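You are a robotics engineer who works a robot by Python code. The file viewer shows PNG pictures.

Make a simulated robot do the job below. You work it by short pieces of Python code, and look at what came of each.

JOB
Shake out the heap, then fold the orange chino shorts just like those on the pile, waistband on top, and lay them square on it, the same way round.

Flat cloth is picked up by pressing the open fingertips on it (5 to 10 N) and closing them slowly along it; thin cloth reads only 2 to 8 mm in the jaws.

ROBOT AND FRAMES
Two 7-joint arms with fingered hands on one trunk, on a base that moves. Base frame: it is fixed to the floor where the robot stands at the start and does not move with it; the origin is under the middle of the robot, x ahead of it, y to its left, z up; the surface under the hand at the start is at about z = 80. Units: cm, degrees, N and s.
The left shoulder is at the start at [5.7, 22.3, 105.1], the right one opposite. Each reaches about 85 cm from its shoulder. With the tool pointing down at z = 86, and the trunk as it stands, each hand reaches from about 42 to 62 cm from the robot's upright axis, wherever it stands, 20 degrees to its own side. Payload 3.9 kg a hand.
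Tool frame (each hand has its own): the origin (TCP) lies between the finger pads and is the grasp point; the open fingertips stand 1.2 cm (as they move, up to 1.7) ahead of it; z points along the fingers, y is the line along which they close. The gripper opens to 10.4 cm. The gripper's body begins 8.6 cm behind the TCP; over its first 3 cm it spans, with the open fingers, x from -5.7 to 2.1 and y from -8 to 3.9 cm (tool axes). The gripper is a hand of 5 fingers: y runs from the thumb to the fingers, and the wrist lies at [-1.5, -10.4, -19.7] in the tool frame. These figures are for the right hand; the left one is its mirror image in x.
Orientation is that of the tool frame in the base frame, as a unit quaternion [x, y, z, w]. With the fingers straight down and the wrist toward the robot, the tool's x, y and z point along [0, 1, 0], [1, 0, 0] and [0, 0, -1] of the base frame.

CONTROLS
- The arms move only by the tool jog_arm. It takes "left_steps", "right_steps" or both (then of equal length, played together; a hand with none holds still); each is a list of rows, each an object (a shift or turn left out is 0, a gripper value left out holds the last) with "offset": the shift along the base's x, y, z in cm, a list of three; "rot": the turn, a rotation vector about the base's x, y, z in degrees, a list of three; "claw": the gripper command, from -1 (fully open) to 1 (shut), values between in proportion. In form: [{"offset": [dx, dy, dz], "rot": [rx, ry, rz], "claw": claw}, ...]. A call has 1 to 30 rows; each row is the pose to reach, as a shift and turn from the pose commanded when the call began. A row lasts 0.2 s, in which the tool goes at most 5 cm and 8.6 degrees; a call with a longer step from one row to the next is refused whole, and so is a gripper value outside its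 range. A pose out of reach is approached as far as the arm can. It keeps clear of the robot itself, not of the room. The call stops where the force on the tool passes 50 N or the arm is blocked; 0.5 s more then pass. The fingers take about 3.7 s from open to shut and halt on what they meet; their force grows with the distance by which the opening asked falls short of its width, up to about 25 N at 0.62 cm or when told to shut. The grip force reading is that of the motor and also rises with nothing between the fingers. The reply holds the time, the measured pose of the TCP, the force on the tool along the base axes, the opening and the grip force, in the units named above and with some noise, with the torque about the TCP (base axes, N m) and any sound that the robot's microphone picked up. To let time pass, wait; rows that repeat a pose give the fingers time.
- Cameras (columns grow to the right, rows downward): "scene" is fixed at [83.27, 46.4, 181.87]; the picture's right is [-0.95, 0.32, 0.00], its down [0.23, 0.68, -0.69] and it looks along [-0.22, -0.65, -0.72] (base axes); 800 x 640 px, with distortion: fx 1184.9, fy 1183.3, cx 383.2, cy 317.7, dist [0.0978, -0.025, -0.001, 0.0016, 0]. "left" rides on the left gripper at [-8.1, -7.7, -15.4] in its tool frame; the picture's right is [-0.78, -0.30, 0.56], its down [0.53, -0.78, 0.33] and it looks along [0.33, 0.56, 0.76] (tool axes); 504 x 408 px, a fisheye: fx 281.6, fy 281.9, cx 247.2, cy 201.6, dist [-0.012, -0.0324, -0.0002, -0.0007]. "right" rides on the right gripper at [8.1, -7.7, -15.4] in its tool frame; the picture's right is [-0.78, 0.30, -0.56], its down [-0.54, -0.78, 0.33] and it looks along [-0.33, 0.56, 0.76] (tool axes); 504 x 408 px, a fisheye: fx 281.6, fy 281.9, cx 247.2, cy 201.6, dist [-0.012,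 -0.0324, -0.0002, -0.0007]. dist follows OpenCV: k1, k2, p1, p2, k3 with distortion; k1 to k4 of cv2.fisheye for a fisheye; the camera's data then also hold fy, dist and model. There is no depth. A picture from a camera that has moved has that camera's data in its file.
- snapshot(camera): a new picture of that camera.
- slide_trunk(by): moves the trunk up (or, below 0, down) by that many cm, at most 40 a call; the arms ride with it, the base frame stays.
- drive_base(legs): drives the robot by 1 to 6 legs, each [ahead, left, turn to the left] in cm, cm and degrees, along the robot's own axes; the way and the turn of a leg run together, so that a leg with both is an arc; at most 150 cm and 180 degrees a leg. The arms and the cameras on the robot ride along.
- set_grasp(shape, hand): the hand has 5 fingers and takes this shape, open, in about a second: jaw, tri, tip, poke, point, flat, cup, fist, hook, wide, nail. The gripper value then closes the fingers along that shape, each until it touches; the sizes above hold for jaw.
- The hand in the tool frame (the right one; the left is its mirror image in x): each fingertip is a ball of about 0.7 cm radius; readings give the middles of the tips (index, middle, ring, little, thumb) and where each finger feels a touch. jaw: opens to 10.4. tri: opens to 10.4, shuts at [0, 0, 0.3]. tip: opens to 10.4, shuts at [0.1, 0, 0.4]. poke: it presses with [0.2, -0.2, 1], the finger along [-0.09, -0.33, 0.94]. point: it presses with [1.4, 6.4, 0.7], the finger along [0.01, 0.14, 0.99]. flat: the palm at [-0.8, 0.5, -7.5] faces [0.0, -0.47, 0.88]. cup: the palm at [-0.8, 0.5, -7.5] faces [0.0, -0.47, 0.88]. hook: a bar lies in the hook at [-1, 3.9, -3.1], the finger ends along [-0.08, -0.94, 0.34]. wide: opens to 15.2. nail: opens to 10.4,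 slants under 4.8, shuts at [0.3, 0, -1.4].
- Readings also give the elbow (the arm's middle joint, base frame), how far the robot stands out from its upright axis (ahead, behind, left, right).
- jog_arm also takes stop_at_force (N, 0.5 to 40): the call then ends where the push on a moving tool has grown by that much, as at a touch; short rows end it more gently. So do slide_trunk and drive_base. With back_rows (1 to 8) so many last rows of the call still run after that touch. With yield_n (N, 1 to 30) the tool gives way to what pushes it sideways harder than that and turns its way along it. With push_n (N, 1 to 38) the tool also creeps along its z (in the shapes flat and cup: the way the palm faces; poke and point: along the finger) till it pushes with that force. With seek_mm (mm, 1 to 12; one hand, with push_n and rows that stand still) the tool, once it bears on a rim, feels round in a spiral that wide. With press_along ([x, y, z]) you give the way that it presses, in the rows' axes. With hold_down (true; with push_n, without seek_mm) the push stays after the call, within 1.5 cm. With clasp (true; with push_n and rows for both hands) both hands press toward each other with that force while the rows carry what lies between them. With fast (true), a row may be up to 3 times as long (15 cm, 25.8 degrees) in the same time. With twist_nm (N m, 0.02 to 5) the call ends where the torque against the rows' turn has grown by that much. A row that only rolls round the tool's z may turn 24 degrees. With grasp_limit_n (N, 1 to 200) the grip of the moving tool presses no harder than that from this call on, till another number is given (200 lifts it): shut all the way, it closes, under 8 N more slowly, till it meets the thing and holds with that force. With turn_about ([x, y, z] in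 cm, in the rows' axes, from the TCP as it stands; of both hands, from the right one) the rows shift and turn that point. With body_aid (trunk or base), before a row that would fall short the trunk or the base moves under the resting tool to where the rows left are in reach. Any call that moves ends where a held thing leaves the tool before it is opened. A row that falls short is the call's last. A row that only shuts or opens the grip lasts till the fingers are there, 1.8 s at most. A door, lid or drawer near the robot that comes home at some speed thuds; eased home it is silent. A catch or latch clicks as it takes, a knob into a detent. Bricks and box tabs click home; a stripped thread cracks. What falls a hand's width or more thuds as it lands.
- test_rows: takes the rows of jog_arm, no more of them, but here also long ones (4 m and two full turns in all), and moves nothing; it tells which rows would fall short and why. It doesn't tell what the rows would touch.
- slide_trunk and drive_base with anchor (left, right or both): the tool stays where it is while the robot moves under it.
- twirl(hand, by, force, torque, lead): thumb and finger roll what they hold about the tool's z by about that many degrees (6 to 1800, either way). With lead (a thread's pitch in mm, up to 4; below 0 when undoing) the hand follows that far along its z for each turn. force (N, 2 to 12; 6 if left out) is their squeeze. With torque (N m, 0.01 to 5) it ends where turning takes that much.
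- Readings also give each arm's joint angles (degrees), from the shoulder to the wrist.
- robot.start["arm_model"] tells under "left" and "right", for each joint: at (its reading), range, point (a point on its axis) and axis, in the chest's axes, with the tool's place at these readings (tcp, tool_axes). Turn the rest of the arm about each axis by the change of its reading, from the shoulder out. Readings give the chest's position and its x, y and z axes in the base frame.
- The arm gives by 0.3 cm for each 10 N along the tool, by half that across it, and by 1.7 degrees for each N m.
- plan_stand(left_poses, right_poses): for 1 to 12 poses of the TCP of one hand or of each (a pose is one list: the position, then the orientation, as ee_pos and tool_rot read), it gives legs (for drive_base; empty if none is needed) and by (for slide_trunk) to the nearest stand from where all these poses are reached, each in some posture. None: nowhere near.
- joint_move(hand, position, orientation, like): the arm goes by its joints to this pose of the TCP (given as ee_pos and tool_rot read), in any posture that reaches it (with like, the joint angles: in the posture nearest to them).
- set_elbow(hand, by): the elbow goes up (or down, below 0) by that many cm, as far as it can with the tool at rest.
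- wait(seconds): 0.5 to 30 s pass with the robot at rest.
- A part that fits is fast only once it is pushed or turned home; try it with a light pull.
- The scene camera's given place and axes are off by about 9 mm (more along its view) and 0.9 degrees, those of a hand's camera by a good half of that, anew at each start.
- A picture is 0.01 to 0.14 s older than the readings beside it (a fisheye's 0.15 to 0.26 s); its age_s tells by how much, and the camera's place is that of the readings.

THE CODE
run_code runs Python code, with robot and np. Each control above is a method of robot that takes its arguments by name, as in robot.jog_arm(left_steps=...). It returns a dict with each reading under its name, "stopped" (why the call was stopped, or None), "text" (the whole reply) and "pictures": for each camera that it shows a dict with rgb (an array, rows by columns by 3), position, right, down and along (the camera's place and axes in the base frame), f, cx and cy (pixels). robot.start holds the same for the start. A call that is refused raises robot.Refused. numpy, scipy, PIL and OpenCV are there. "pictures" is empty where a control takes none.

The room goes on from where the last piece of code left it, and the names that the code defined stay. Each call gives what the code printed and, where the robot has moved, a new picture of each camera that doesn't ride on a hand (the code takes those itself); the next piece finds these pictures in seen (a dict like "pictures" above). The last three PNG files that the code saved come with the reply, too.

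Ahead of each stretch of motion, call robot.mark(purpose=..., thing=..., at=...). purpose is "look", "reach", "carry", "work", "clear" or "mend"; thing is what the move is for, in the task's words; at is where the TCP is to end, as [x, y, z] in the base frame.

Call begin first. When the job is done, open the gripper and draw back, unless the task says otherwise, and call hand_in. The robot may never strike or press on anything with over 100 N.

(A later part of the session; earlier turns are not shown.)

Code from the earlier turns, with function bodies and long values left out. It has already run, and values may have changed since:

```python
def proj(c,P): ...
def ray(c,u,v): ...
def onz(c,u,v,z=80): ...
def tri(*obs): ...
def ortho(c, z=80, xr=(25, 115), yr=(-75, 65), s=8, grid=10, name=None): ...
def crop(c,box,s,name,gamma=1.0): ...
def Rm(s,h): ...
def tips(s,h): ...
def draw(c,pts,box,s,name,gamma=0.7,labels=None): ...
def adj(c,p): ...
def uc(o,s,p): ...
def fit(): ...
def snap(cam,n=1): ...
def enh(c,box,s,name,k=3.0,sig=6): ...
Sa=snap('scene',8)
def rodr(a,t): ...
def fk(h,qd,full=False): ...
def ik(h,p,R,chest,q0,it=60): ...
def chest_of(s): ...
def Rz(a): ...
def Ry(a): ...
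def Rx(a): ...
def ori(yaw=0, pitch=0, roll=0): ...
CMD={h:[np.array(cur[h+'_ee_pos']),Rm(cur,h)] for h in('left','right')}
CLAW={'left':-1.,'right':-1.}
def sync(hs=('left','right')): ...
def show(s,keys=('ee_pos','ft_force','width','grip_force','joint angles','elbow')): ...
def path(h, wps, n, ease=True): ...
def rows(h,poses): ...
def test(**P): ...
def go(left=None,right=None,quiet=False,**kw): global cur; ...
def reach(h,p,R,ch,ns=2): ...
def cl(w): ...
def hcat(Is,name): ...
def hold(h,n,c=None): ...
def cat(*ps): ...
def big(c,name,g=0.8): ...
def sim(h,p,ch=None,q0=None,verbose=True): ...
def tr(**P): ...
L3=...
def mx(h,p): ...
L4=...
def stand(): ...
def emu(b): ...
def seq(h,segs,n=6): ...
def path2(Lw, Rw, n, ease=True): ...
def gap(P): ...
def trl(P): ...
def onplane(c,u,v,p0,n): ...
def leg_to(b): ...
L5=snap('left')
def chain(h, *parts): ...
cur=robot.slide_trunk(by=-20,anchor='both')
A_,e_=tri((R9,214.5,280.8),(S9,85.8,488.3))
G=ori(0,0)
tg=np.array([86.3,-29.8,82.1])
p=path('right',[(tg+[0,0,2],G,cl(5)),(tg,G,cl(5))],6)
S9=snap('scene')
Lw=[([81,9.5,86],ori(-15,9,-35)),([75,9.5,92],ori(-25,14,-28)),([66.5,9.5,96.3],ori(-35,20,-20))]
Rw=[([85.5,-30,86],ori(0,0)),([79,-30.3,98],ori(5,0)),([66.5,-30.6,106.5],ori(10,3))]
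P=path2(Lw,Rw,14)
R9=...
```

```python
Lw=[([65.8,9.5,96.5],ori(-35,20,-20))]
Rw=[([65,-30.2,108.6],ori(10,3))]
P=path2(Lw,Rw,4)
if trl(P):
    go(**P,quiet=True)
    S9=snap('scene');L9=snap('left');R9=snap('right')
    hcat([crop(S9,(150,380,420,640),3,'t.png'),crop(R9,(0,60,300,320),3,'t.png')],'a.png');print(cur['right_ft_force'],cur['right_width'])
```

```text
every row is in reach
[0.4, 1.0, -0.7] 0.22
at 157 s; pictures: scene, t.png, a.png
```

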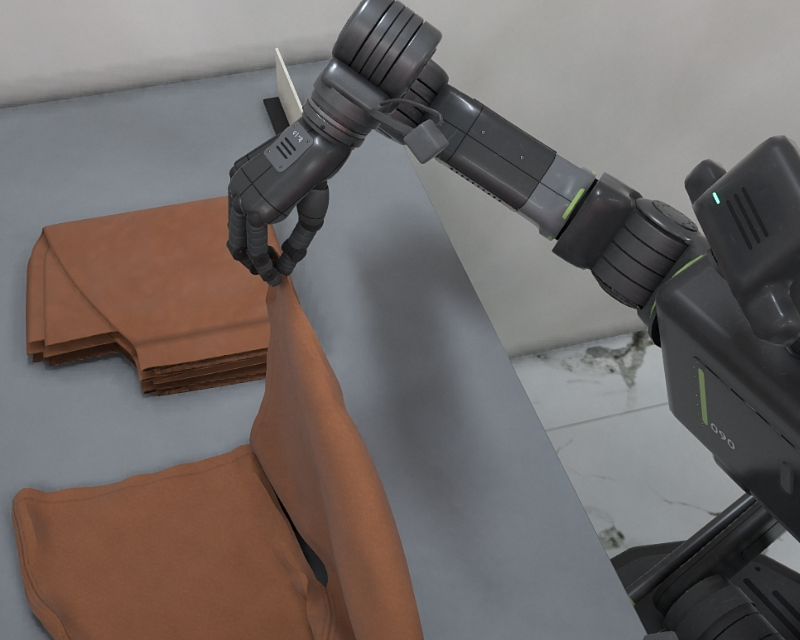

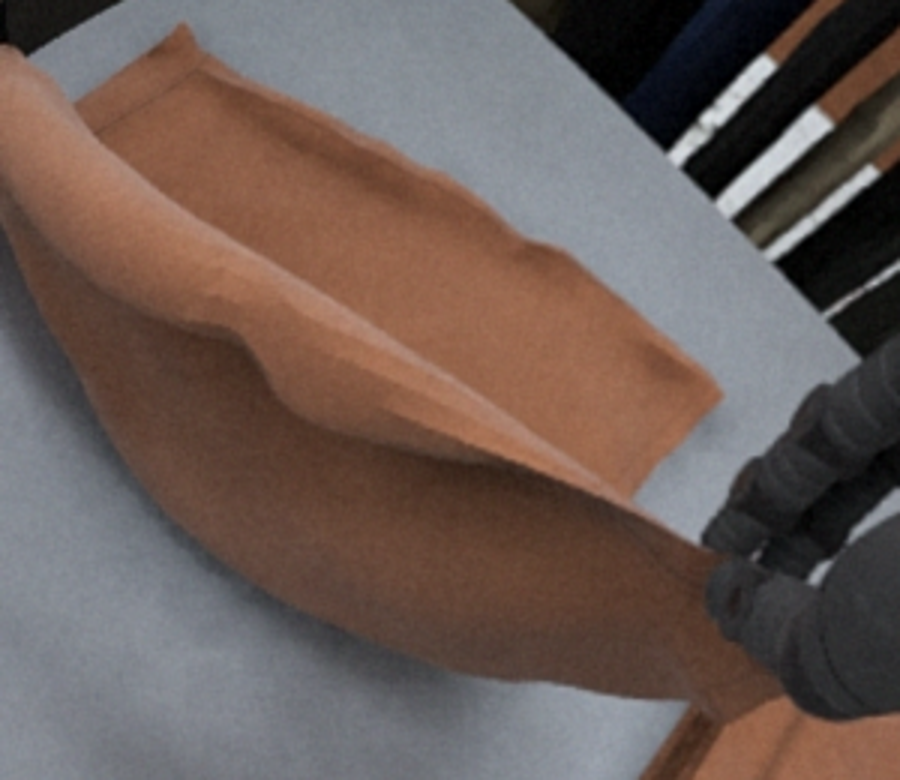

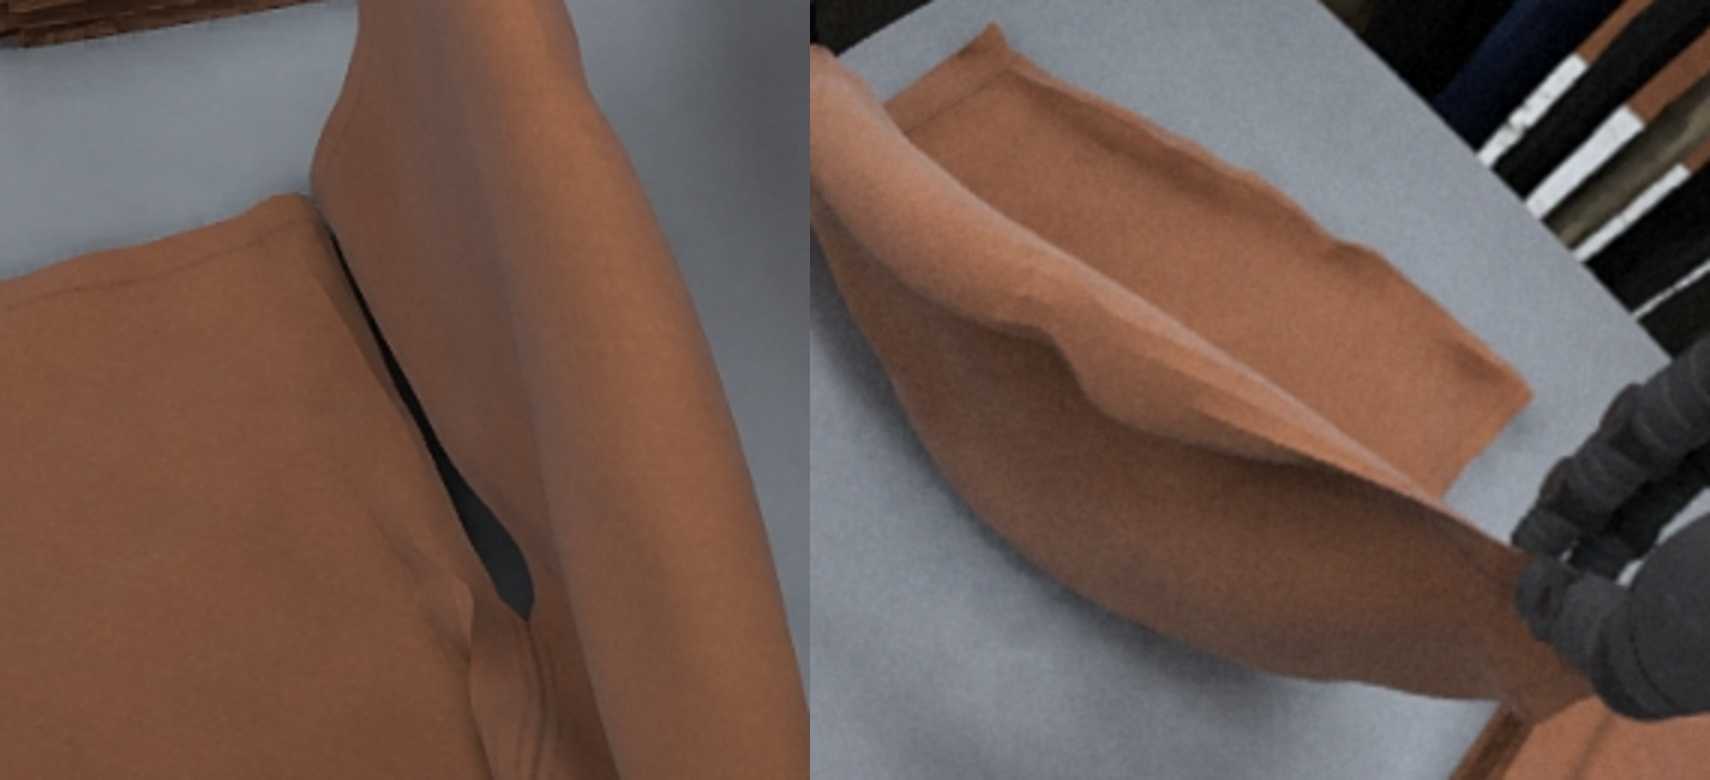

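```python
Lw=[([69.5,9.5,94.8],ori(-30,17,-24)),([82.2,9.5,83.4],ori(-12,5,-38))]
Rw=[([71.5,-30.3,105],ori(8,3)),([93.6,-30.3,83.2],ori(5,0))]
P=path2(Lw,Rw,13);print(gap(P).round(1))
if trl(P):
    robot.mark(purpose='work',thing='shorts: fold one leg onto the other',at=[93.6,-30.3,83.2])
    go(**P)
    L9=snap('left',2);R9=snap('right',2);S9=snap('scene',2);big(L9,'l.png');big(R9,'r.png')
    hcat([ortho(L9,81.5,(55,100),(-40,18),16,5),ortho(S9,81.5,(55,100),(-40,-8),16,5)],'a.png')
```

```text
[41.4 41.3 41.2 41.  40.9 40.8 40.8 40.8 40.9 41.  41.1 41.3 41.4]
   every row is in reach
stopped: None t 160.4
left {'ee_pos': [82.12, 9.45, 83.3], 'ft_force': [-0.4, -0.3, -0.5], 'width': 0.0, 'grip_force': 24.8, 'joint angles': [105.3, 21.6, -78.6, 41.8, 121.7, -56.2, -4.3], 'elbow': [43.0, 26.9, 94.8]}
right {'ee_pos': [93.67, -30.32, 83.07], 'ft_force': [-0.2, 0.9, -0.4], 'width': 0.21, 'grip_force': 24.8, 'joint angles': [111.6, 33.6, -81.2, 46.5, -108.5, 65.3, -158.3], 'elbow': [55.0, -43.4, 97.9]}
[9.57, -13.36, 12.0] [15.98, -12.11, 96.79] [-9.6, 29.5]
at 161 s; pictures: scene, l.png, r.png, a.png
```

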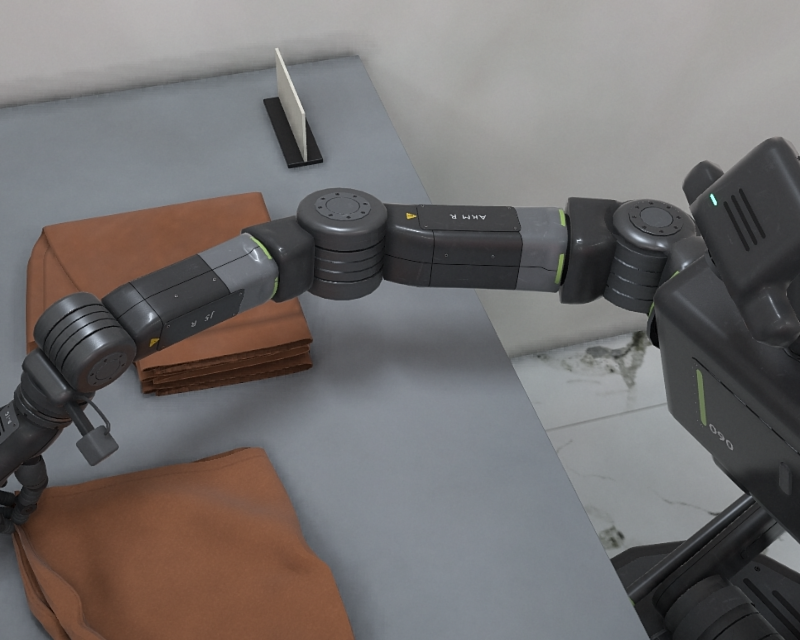

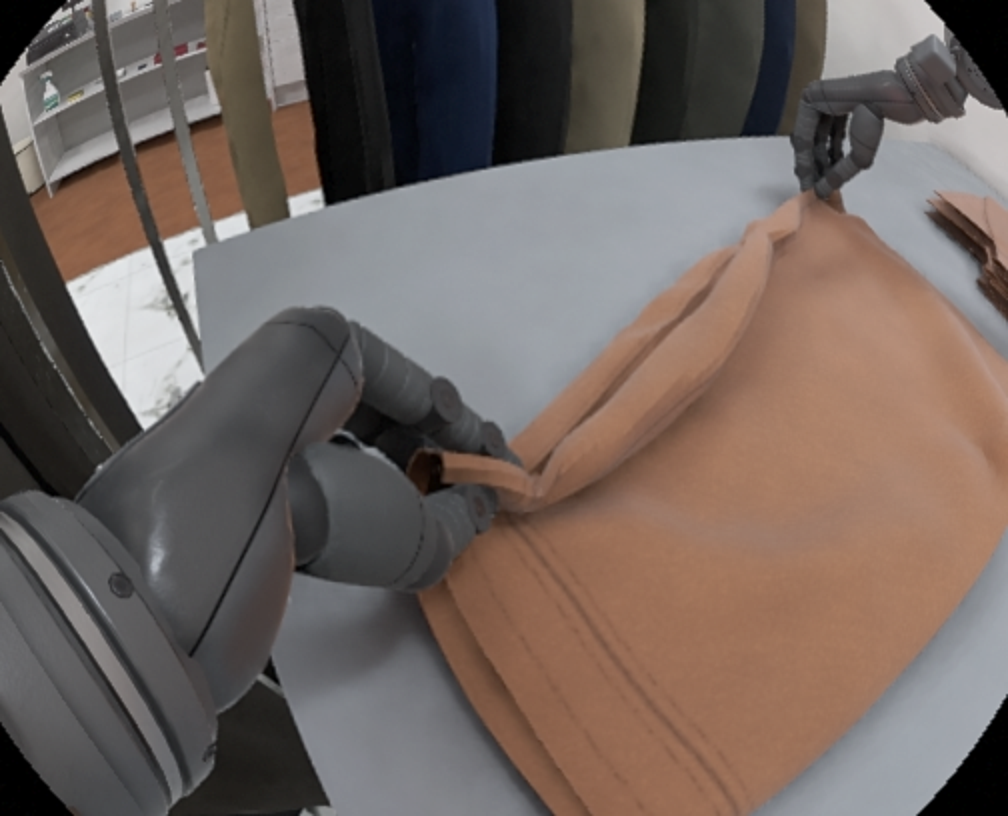

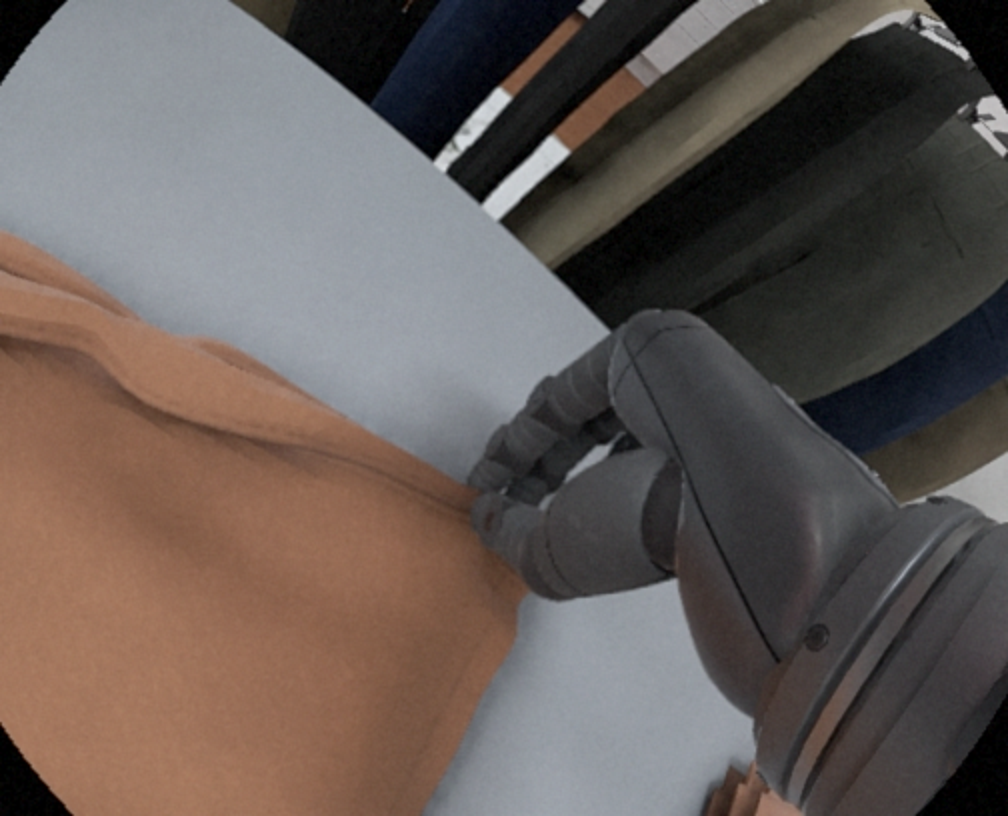

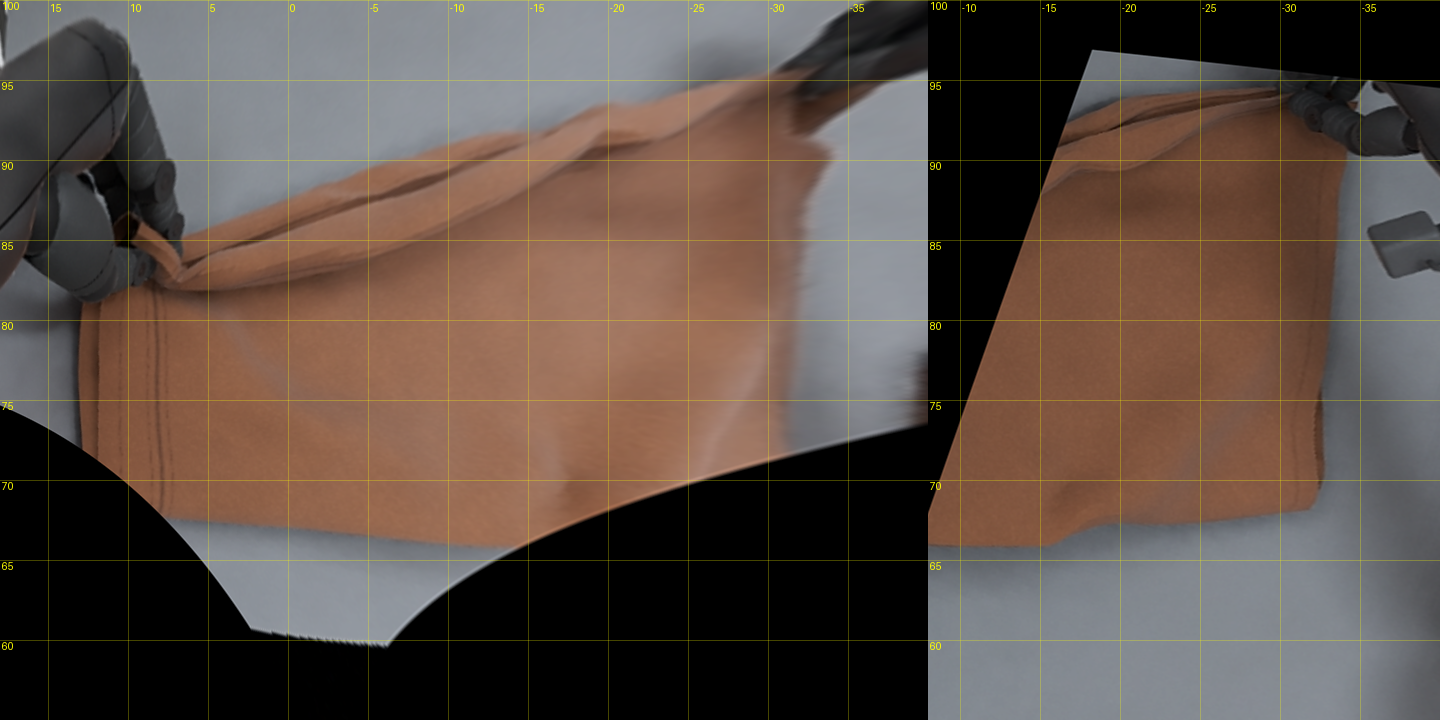

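```python
Gl=CMD['left'][1];Gr=CMD['right'][1]
l0=np.array([82.5,9.3,83.1]);r0=np.array([93.7,-29.6,82.9])
pl=chain('left',('rows',[(l0,Gl,1.0),(l0,Gl,cl(3.5))]),('path',[(l0+[1.8,0.3,0.8],Gl,cl(4)),(l0+[2,0.8,5],Gl),([82,11,96],ori(10,0,-10),cl(6))],14))
pr=chain('right',('rows',[(r0,Gr,1.0),(r0,Gr,cl(3.5))]),('path',[(r0+[1,-0.3,1.5],Gr,cl(4)),(r0+[0.5,-0.5,6],Gr),([80,-27,95],ori(10,0),cl(5)),([67,-20,94],ori(15,0),cl(5.5))],14))
P={'left':pl,'right':pr};print(mx('left',pl),mx('right',pr))
if trl(P):
    robot.mark(purpose='clear',thing='shorts, folded leg on leg',at=[82,11,96])
    go(**P)
    L10=snap('left',3);R10=snap('right',3);S10=snap('scene',3);big(L10,'l.png');big(R10,'r.png')
    hcat([ortho(L10,81.5,(55,100),(-40,18),14,5),ortho(R10,81.5,(55,100),(-40,18),14,5)],'a.png')
```

```text
(np.float64(1.881929740621672), np.float64(4.51845063598693)) (np.float64(4.260298531104011), np.float64(1.1300791424550862))
   every row is in reach
stopped: None t 165.0
left {'ee_pos': [81.92, 10.9, 95.85], 'ft_force': [-0.2, -0.3, -0.4], 'width': 5.91, 'grip_force': 0.1, 'joint angles': [130.6, 15.1, -98.4, 48.3, 95.9, -66.4, 36.2], 'elbow': [42.4, 23.1, 107.8]}
right {'ee_pos': [66.97, -20.06, 93.93], 'ft_force': [0.6, 0.0, 0.0], 'width': 5.38, 'grip_force': 0.0, 'joint angles': [126.1, 49.2, -77.6, 111.9, -101.4, 91.2, -121.5], 'elbow': [49.9, -51.7, 103.2]}
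[9.57, -13.36, 12.0] [15.94, -12.13, 96.72] [-9.6, 29.5]
at 165 s; pictures: scene, l.png, r.png, a.png
```

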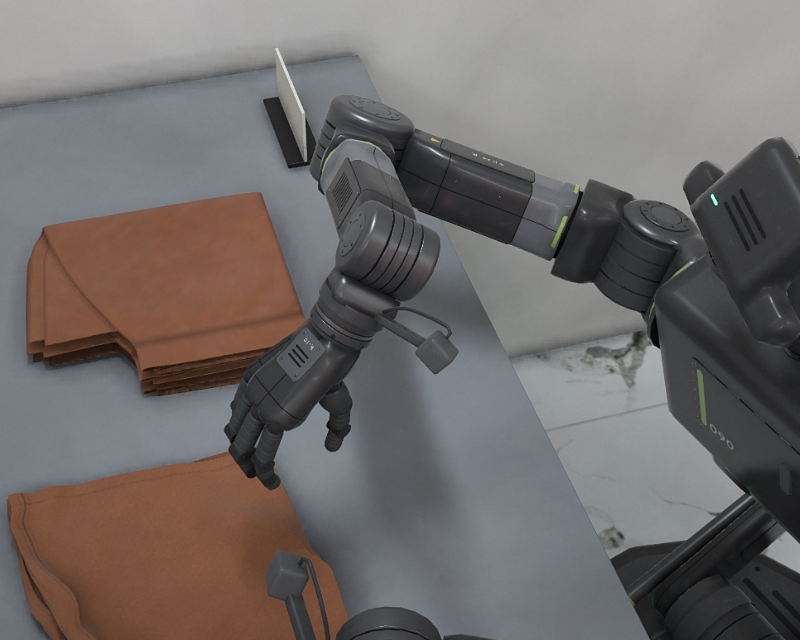

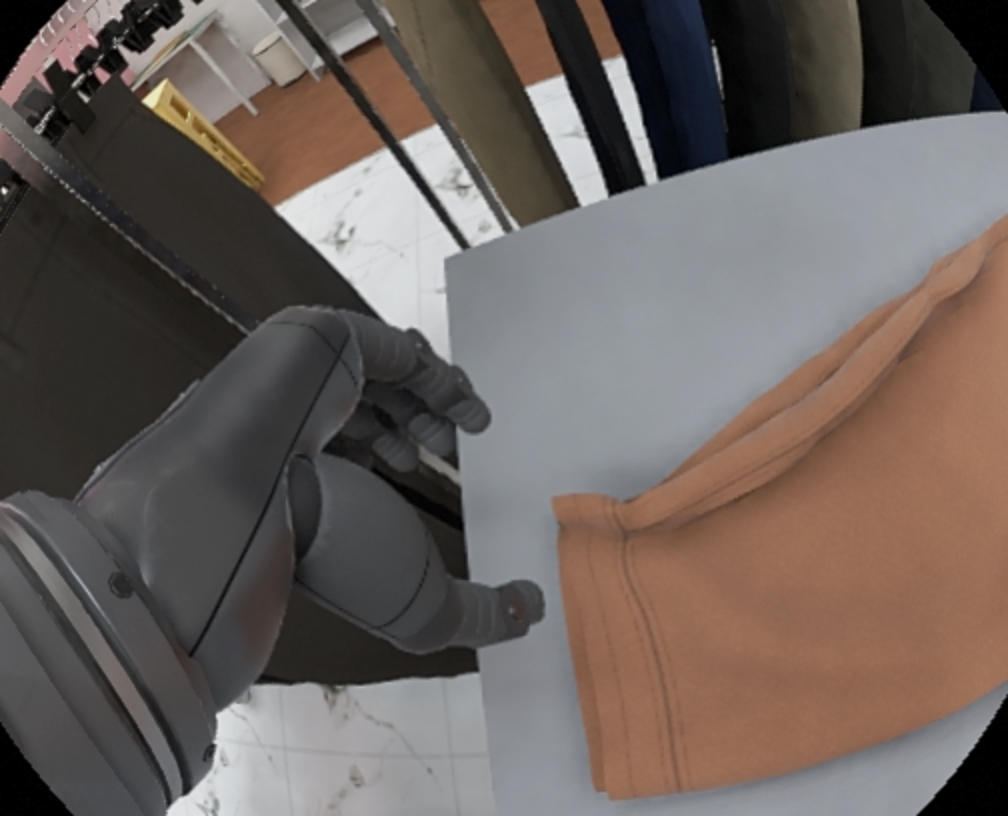

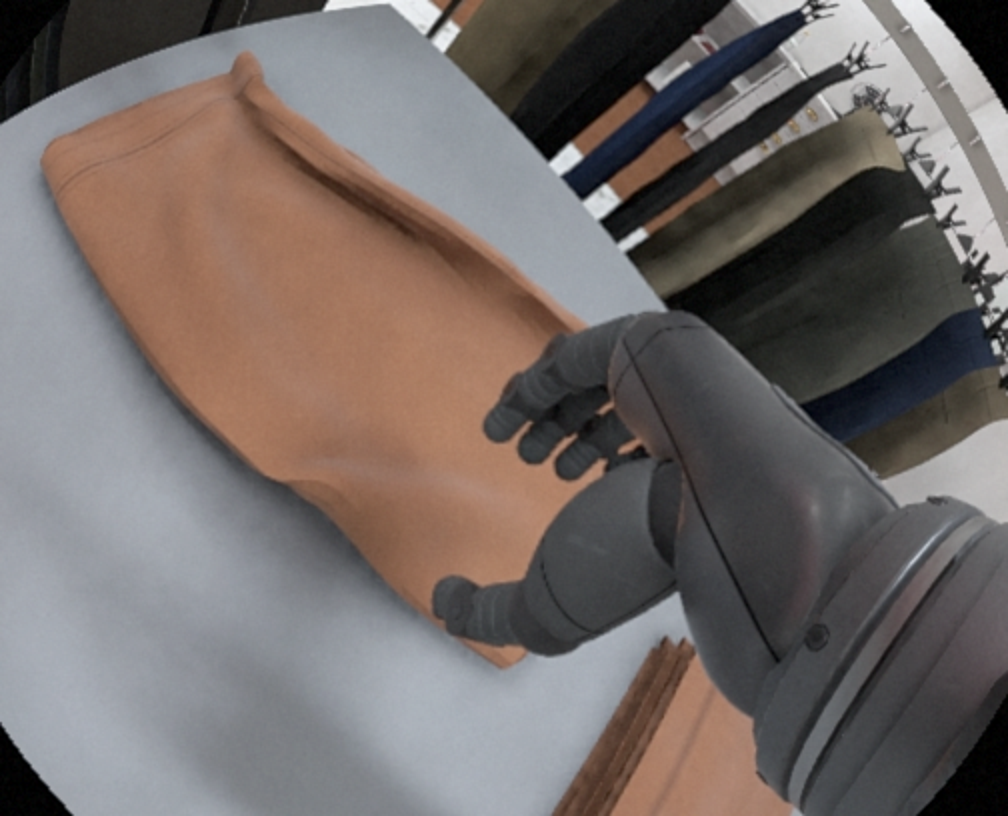

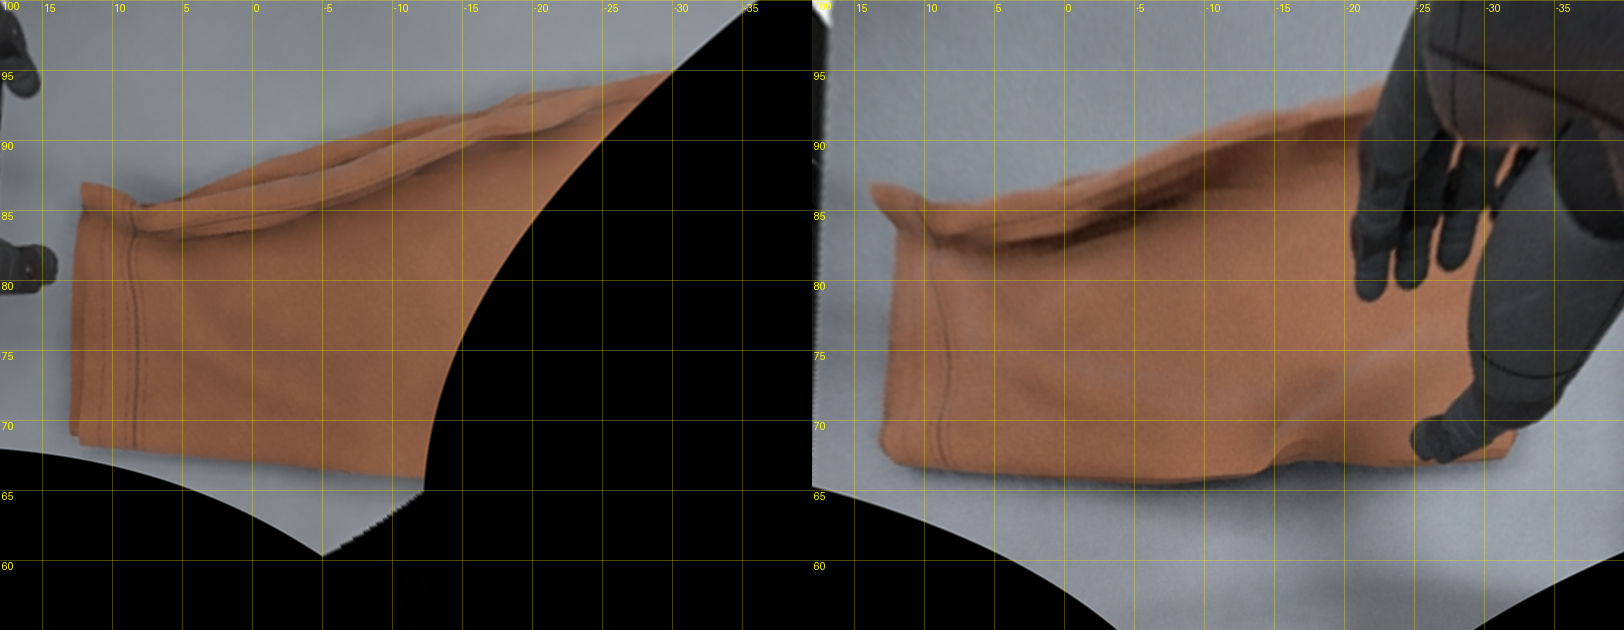

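```python
enh(L5,(0,0,504,408),2,'t.png')
Lp=L4  # view of the pile from the front
hcat([crop(L3,(310,280,430,390),7,'t.png',0.7),crop(L4,(305,0,430,140),6,'t.png',0.7)],'a.png')
S_=Sa
pts={'waist near':(311.9,339.5),'waist far':(141.9,369.9),'fold near':(260.5,192),'fold far':(43,226.5)}
for k,v in pts.items(): print(k,onz(S_,*v,83.7))
print('hem outer top',onz(S_,45,345.5,83),onz(S_,27,341.5,83),'hem inner',onz(S_,117,331,83))
print('wall',onz(S_,512,357,0),onz(S_,640,331,0),'sign',onz(S_,304,112,90),onz(S_,277,48,90),onz(S_,305,160,81))
ortho(S_,83.5,(52,95),(-80,-35),22,5,'b.png')
```

```text
waist near [ 59.1  -43.45  83.7 ]
waist far [ 78.22 -45.09  83.7 ]
fold near [ 57.74 -70.65  83.7 ]
fold far [ 84.99 -72.65  83.7 ]
hem outer top [ 87.73 -52.93  83.  ] [ 89.54 -54.2   83.  ] hem inner [ 79.69 -52.59  83.  ]
wall [   0.87 -101.58    0.  ] [-27.77 -99.74   0.  ] sign [ 49.71 -77.04  90.  ] [ 48.98 -92.43  90.  ] [ 49.5  -78.51  81.  ]
at 165 s; pictures: t.png, a.png, b.png
```

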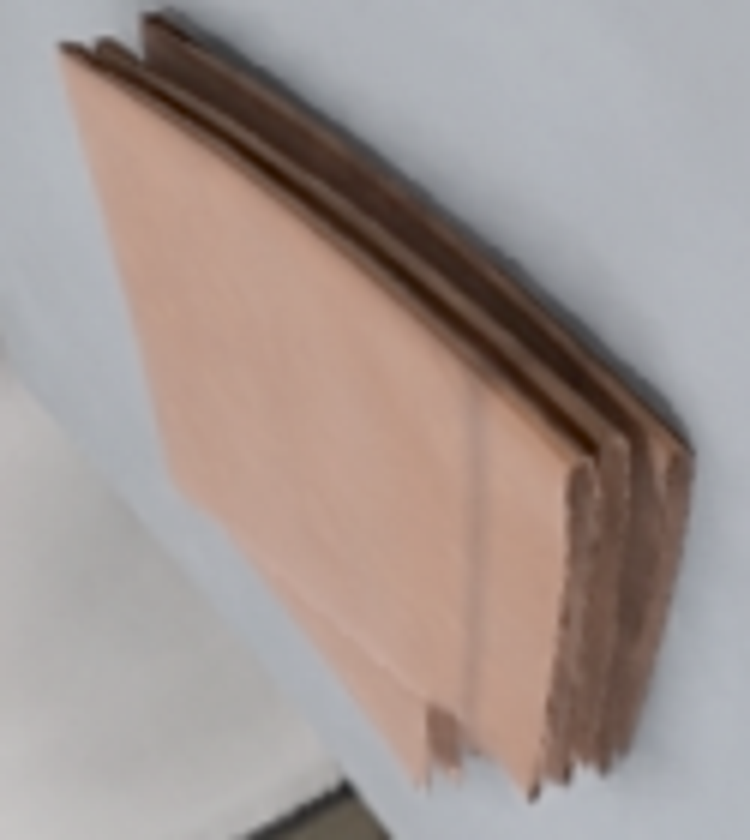

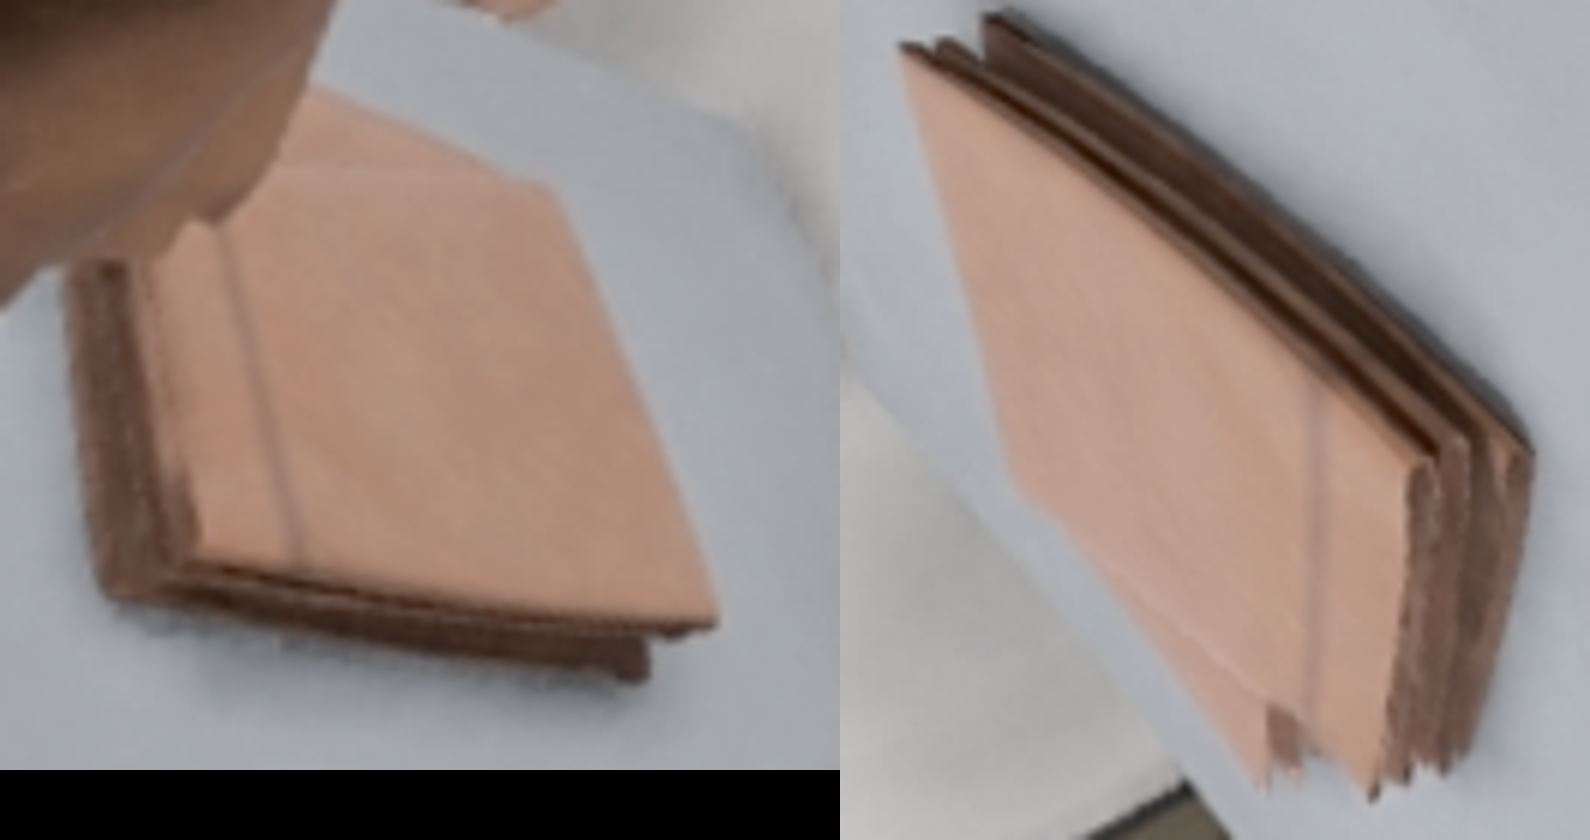

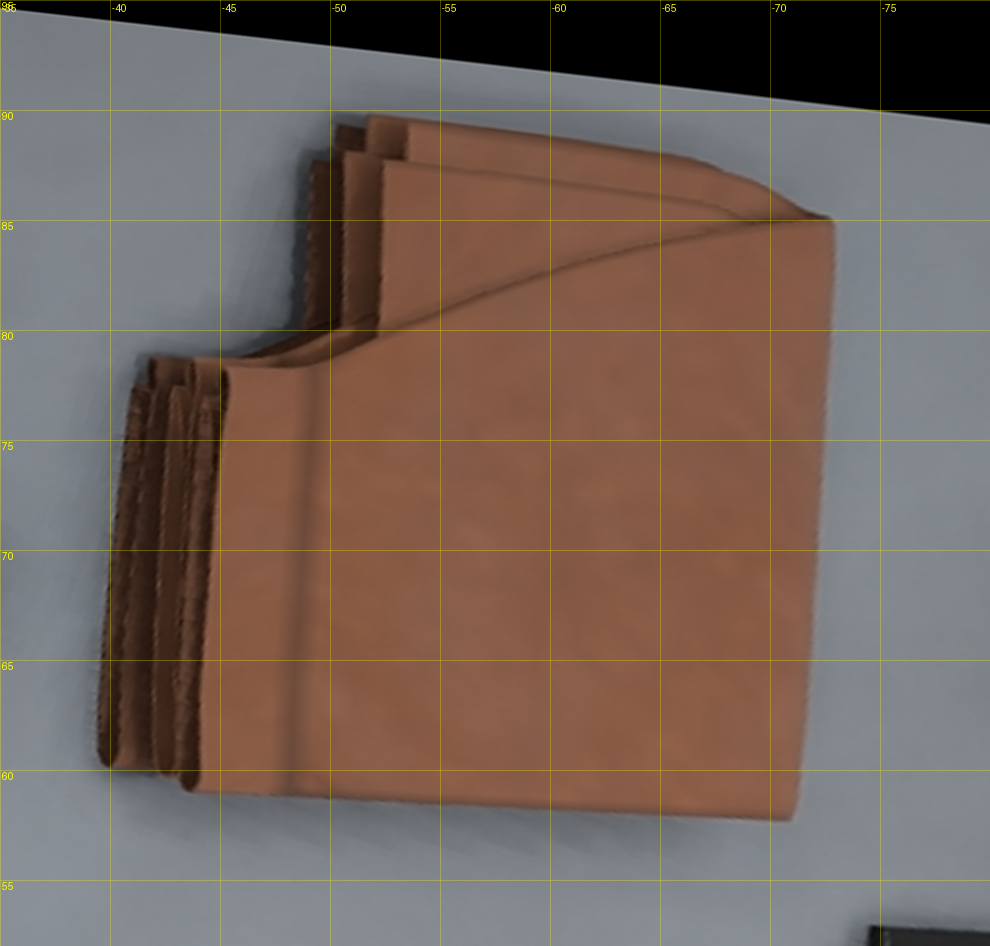

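```python
for b1,b2 in(([11,-14,-12],[16,-33,-30]),([11,-16,-15],[18,-36,-28]),([11,-16,-10],[20,-42,-22])):
  for yr,yl in((20,-10),(10,-20)):
    e=emu(b1);e2=emu(b2);print(b1,b2,yr,yl)
    Lw=[e([88,-14,94],ori(yl,0)),e([88.5,-16,81.3],ori(yl,0)),e([88.5,-16,113],ori(yl,15)),e2([80.5,-44,113],ori(yl-10,15)),e2([80,-60,97],ori(yl-10,10)),e2([79.5,-72,86.5],ori(yl-10,10))]
    Rw=[e([67,-18,94],ori(yr,0)),e([68.5,-15,81.3],ori(yr,0)),e([68,-15,113],ori(yr,15)),e2([60.5,-43,113],ori(yr-10,15,10)),e2([60,-59,97],ori(yr-10,10,15)),e2([59.5,-71,86.5],ori(yr-10,5,20))]
    P=path2(Lw,Rw,30,False);trl(P)
    for k in (2,6):
        P=path2(Lw[:k],Rw[:k],20,False);sim('left',P['left']);sim('right',P['right'])
```

```text
[11, -14, -12] [16, -33, -30] 20 -10
   every row is in reach
   left [ 123.   21. -109.   61.   82.  -58.   48.] err 0.0 elbow [ 43.  26. 103.] wrist [ 71.  15. 101.]
   right [ 113.    9.  -87.   92. -114.   71. -125.] err 0.0 elbow [ 57. -29.  99.] wrist [ 56.   1. 101.]
   left [ 128.   -1. -112.   57.   74.  -66.   75.] err 0.0 elbow [ 46.  15. 106.] wrist [ 70.  -4. 104.]
   right [  98.   48.  -62.  101.  -84.   67. -164.] err 0.0 elbow [ 51. -51.  93.] wrist [ 66. -27. 104.]
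[11, -14, -12] [16, -33, -30] 10 -20
   every row is in reach
   left [ 121.   23. -106.   61.   86.  -55.   35.] err 0.0 elbow [ 42.  28. 102.] wrist [ 71.  17. 101.]
   right [ 115.    7.  -89.   92. -116.   76. -113.] err 0.0 elbow [ 56. -28. 100.] wrist [ 55.   2. 101.]
   left [ 128.    4. -109.   61.   73.  -60.   67.] err 0.0 elbow [ 45.  17. 106.] wrist [ 69.  -1. 104.]
   right [ 100.   50.  -65.  106.  -92.   64. -149.] err 0.0 elbow [ 51. -52.  93.] wrist [ 64. -27. 104.]
[11, -16, -15] [18, -36, -28] 20 -10
   every row is in reach
   left [ 124.   29. -110.   68.   80.  -58.   50.] err 0.0 elbow [ 40.  31. 103.] wrist [ 68.  20. 101.]
   right [ 114.    2.  -87.   86. -113.   70. -126.] err 0.0 elbow [ 56. -25.  99.] wrist [ 54.   5. 101.]
   left [ 131.    2. -111.   68.   72.  -68.   81.] err 0.0 elbow [ 45.  16. 108.] wrist [ 66.  -5. 104.]
   right [  96.   53.  -60.  110.  -86.   66. -156.] err 0.0 elbow [ 50. -53.  92.] wrist [ 62. -28. 104.]
[11, -16, -15] [18, -36, -28] 10 -20
   every row is in reach
   left [ 122.   31. -107.   67.   84.  -55.   36.] err 0.0 elbow [ 39.  31. 102.] wrist [ 68.  22. 101.]
   right [ 116.   -0.  -89.   86. -116.   74. -114.] err 0.0 elbow [ 55. -24. 100.] wrist [ 53.   6. 101.]
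   left [ 130.    6. -109.   72.   71.  -61.   72.] err 0.0 elbow [ 44.  19. 107.] wrist [ 66.  -2. 104.]
   right [  99.   55.  -63.  116.  -94.   64. -141.] err 0.0 elbow [ 49. -54.  93.] wrist [ 60. -27. 104.]
[11, -16, -10] [20, -42, -22] 20 -10
   every row is in reach
   left [ 122.   20. -109.   60.   83.  -57.   46.] err 0.0 elbow [ 43.  26. 103.] wrist [ 71.  15. 101.]
   right [ 114.    9.  -87.   92. -115.   72. -123.] err 0.0 elbow [ 57. -29.  99.] wrist [ 56.   1. 101.]
   left [ 134.    3. -111.   80.   72.  -67.   85.] err 0.0 elbow [ 44.  17. 109.] wrist [ 62.  -7. 104.]
   right [  98.   61.  -61.  125.  -90.   63. -141.] err 0.0 elbow [ 47. -57.  94.] wrist [ 56. -29. 104.]
[11, -16, -10] [20, -42, -22] 10 -20
   every row is in reach
   left [ 121.   22. -105.   60.   87.  -55.   32.] err 0.0 elbow [ 42.  27. 102.] wrist [ 71.  17. 101.]
   right [ 115.    7.  -89.   92. -117.   77. -111.] err 0.0 elbow [ 56. -28. 100.] wrist [ 54.   2. 101.]
   left [ 132.    8. -108.   82.   70.  -61.   76.] err 0.0 elbow [ 44.  19. 109.] wrist [ 62.  -4. 104.]
   right [ 100.   62.  -64.  130.  -99.   65. -126.] err 0.0 elbow [ 47. -57.  94.] wrist [ 53. -29. 104.]
at 165 s; pictures: scene
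```

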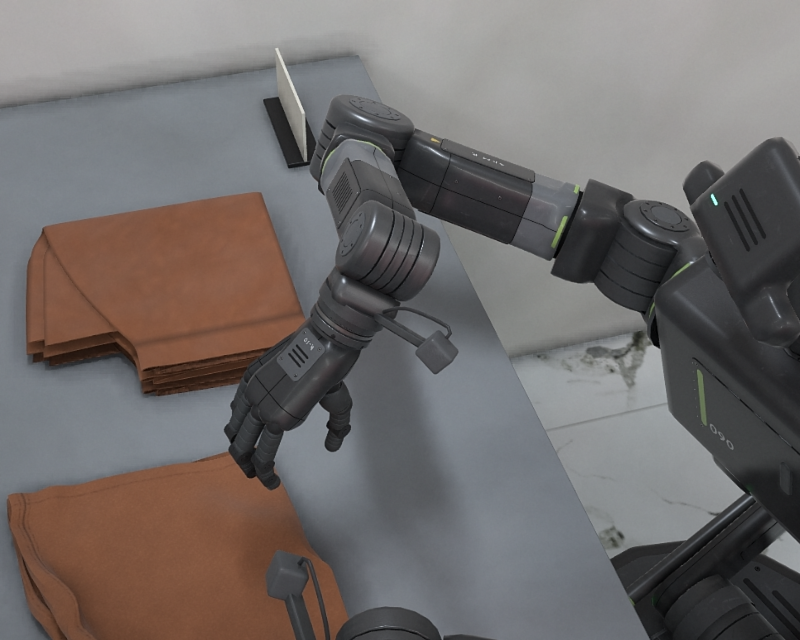

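```python
robot.mark(purpose='reach',thing='shorts, at both ends of the cross fold',at=[88.5,-16,81.3])
cur=robot.drive_base(legs=[leg_to([10.3,-13.6,-10])],anchor='right');sync();show(cur)
L11=snap('left',3);R11=snap('right',3);S11=snap('scene',3);big(L11,'l.png')
hcat([ortho(L11,81.5,(60,100),(-35,0),16,5),ortho(R11,81.5,(60,100),(-35,0),16,5),ortho(S10,81.5,(60,100),(-35,-8),16,5)],'a.png')
```

```text
stopped: None t 168.9
left {'ee_pos': [86.55, -18.05, 95.88], 'ft_force': [-0.2, -0.3, -0.4], 'width': 5.91, 'grip_force': 0.1, 'joint angles': [130.7, 15.1, -98.3, 48.3, 96.0, -66.5, 36.1], 'elbow': [54.4, 8.0, 107.9]}
right {'ee_pos': [67.01, -20.06, 93.9], 'ft_force': [0.9, -0.1, -0.5], 'width': 5.38, 'grip_force': 0.1, 'joint angles': [124.8, 17.7, -78.5, 92.5, -101.9, 82.5, -128.0], 'elbow': [44.6, -50.5, 105.3]}
[10.75, -13.46, -10.1] [16.75, -14.66, 96.71] [-9.5, 29.6]
at 169 s; pictures: scene, l.png, a.png
```

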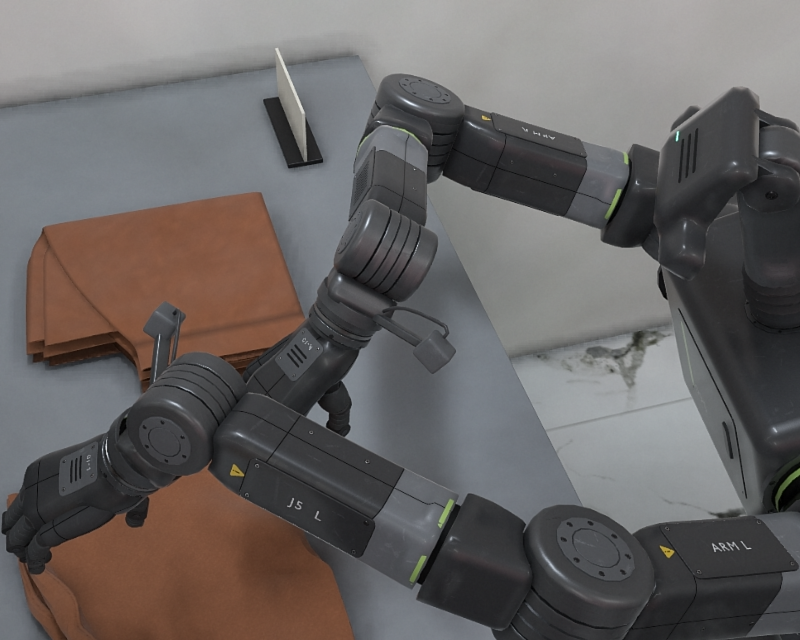

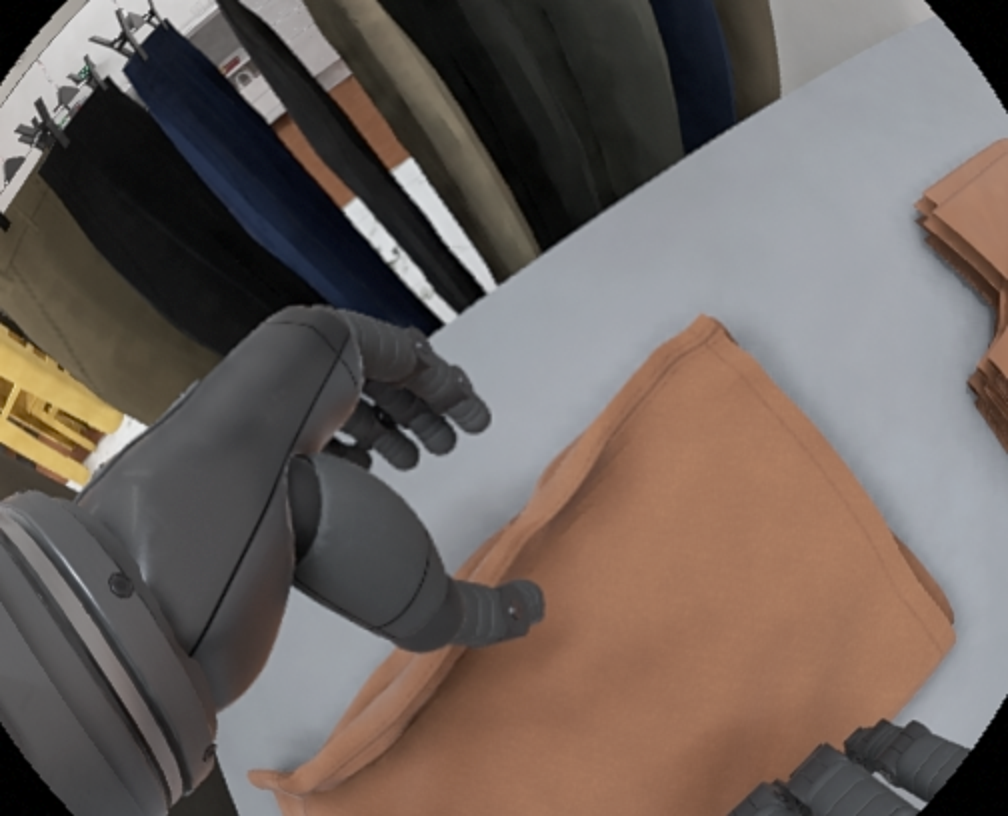

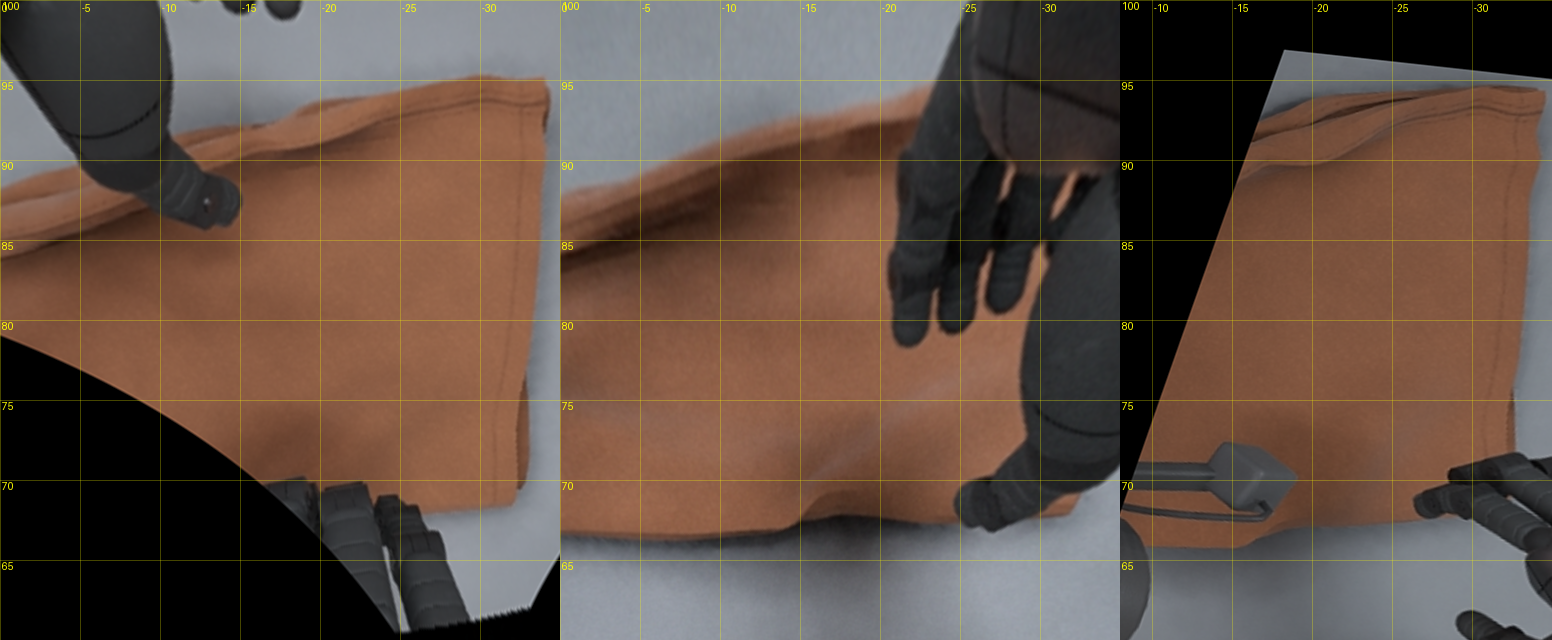

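```python
Gl=ori(0,-6);Gr=ori(8,6)
Lw=[([90.8,-16.3,87],Gl,cl(4.8)),([91.2,-16.2,81.9],Gl,cl(4.8))]
Rw=[([67.2,-15,87],Gr,cl(4.8)),([67.3,-14.4,82.1],Gr,cl(4.8))]
P=path2(Lw,Rw,11)
if trl(P):
    go(**P)
    L12=snap('left',2);R12=snap('right',2);S12=snap('scene')
    hcat([crop(L12,(160,130,360,350),4,'t.png',0.7),crop(R12,(140,130,340,350),4,'t.png',0.7)],'a.png')
    draw(S12,np.vstack([tips(cur,'left'),tips(cur,'right')]),(0,440,400,640),4,'b.png')
```

```text
every row is in reach
stopped: None t 172.3
left {'ee_pos': [91.15, -16.29, 81.98], 'ft_force': [0.0, -0.3, -0.6], 'width': 4.79, 'grip_force': 0.1, 'joint angles': [117.2, -0.6, -104.8, 20.4, 90.6, -67.2, 33.3], 'elbow': [55.5, -1.2, 100.5]}
right {'ee_pos': [67.25, -14.39, 82.15], 'ft_force': [0.5, 0.4, 1.1], 'width': 4.84, 'grip_force': 0.1, 'joint angles': [116.2, 10.6, -89.6, 100.0, -123.1, 77.9, -104.1], 'elbow': [47.2, -46.9, 100.4]}
[10.75, -13.46, -10.1] [16.74, -14.65, 96.71] [-9.5, 29.6]
at 172 s; pictures: scene, t.png, a.png, b.png
```

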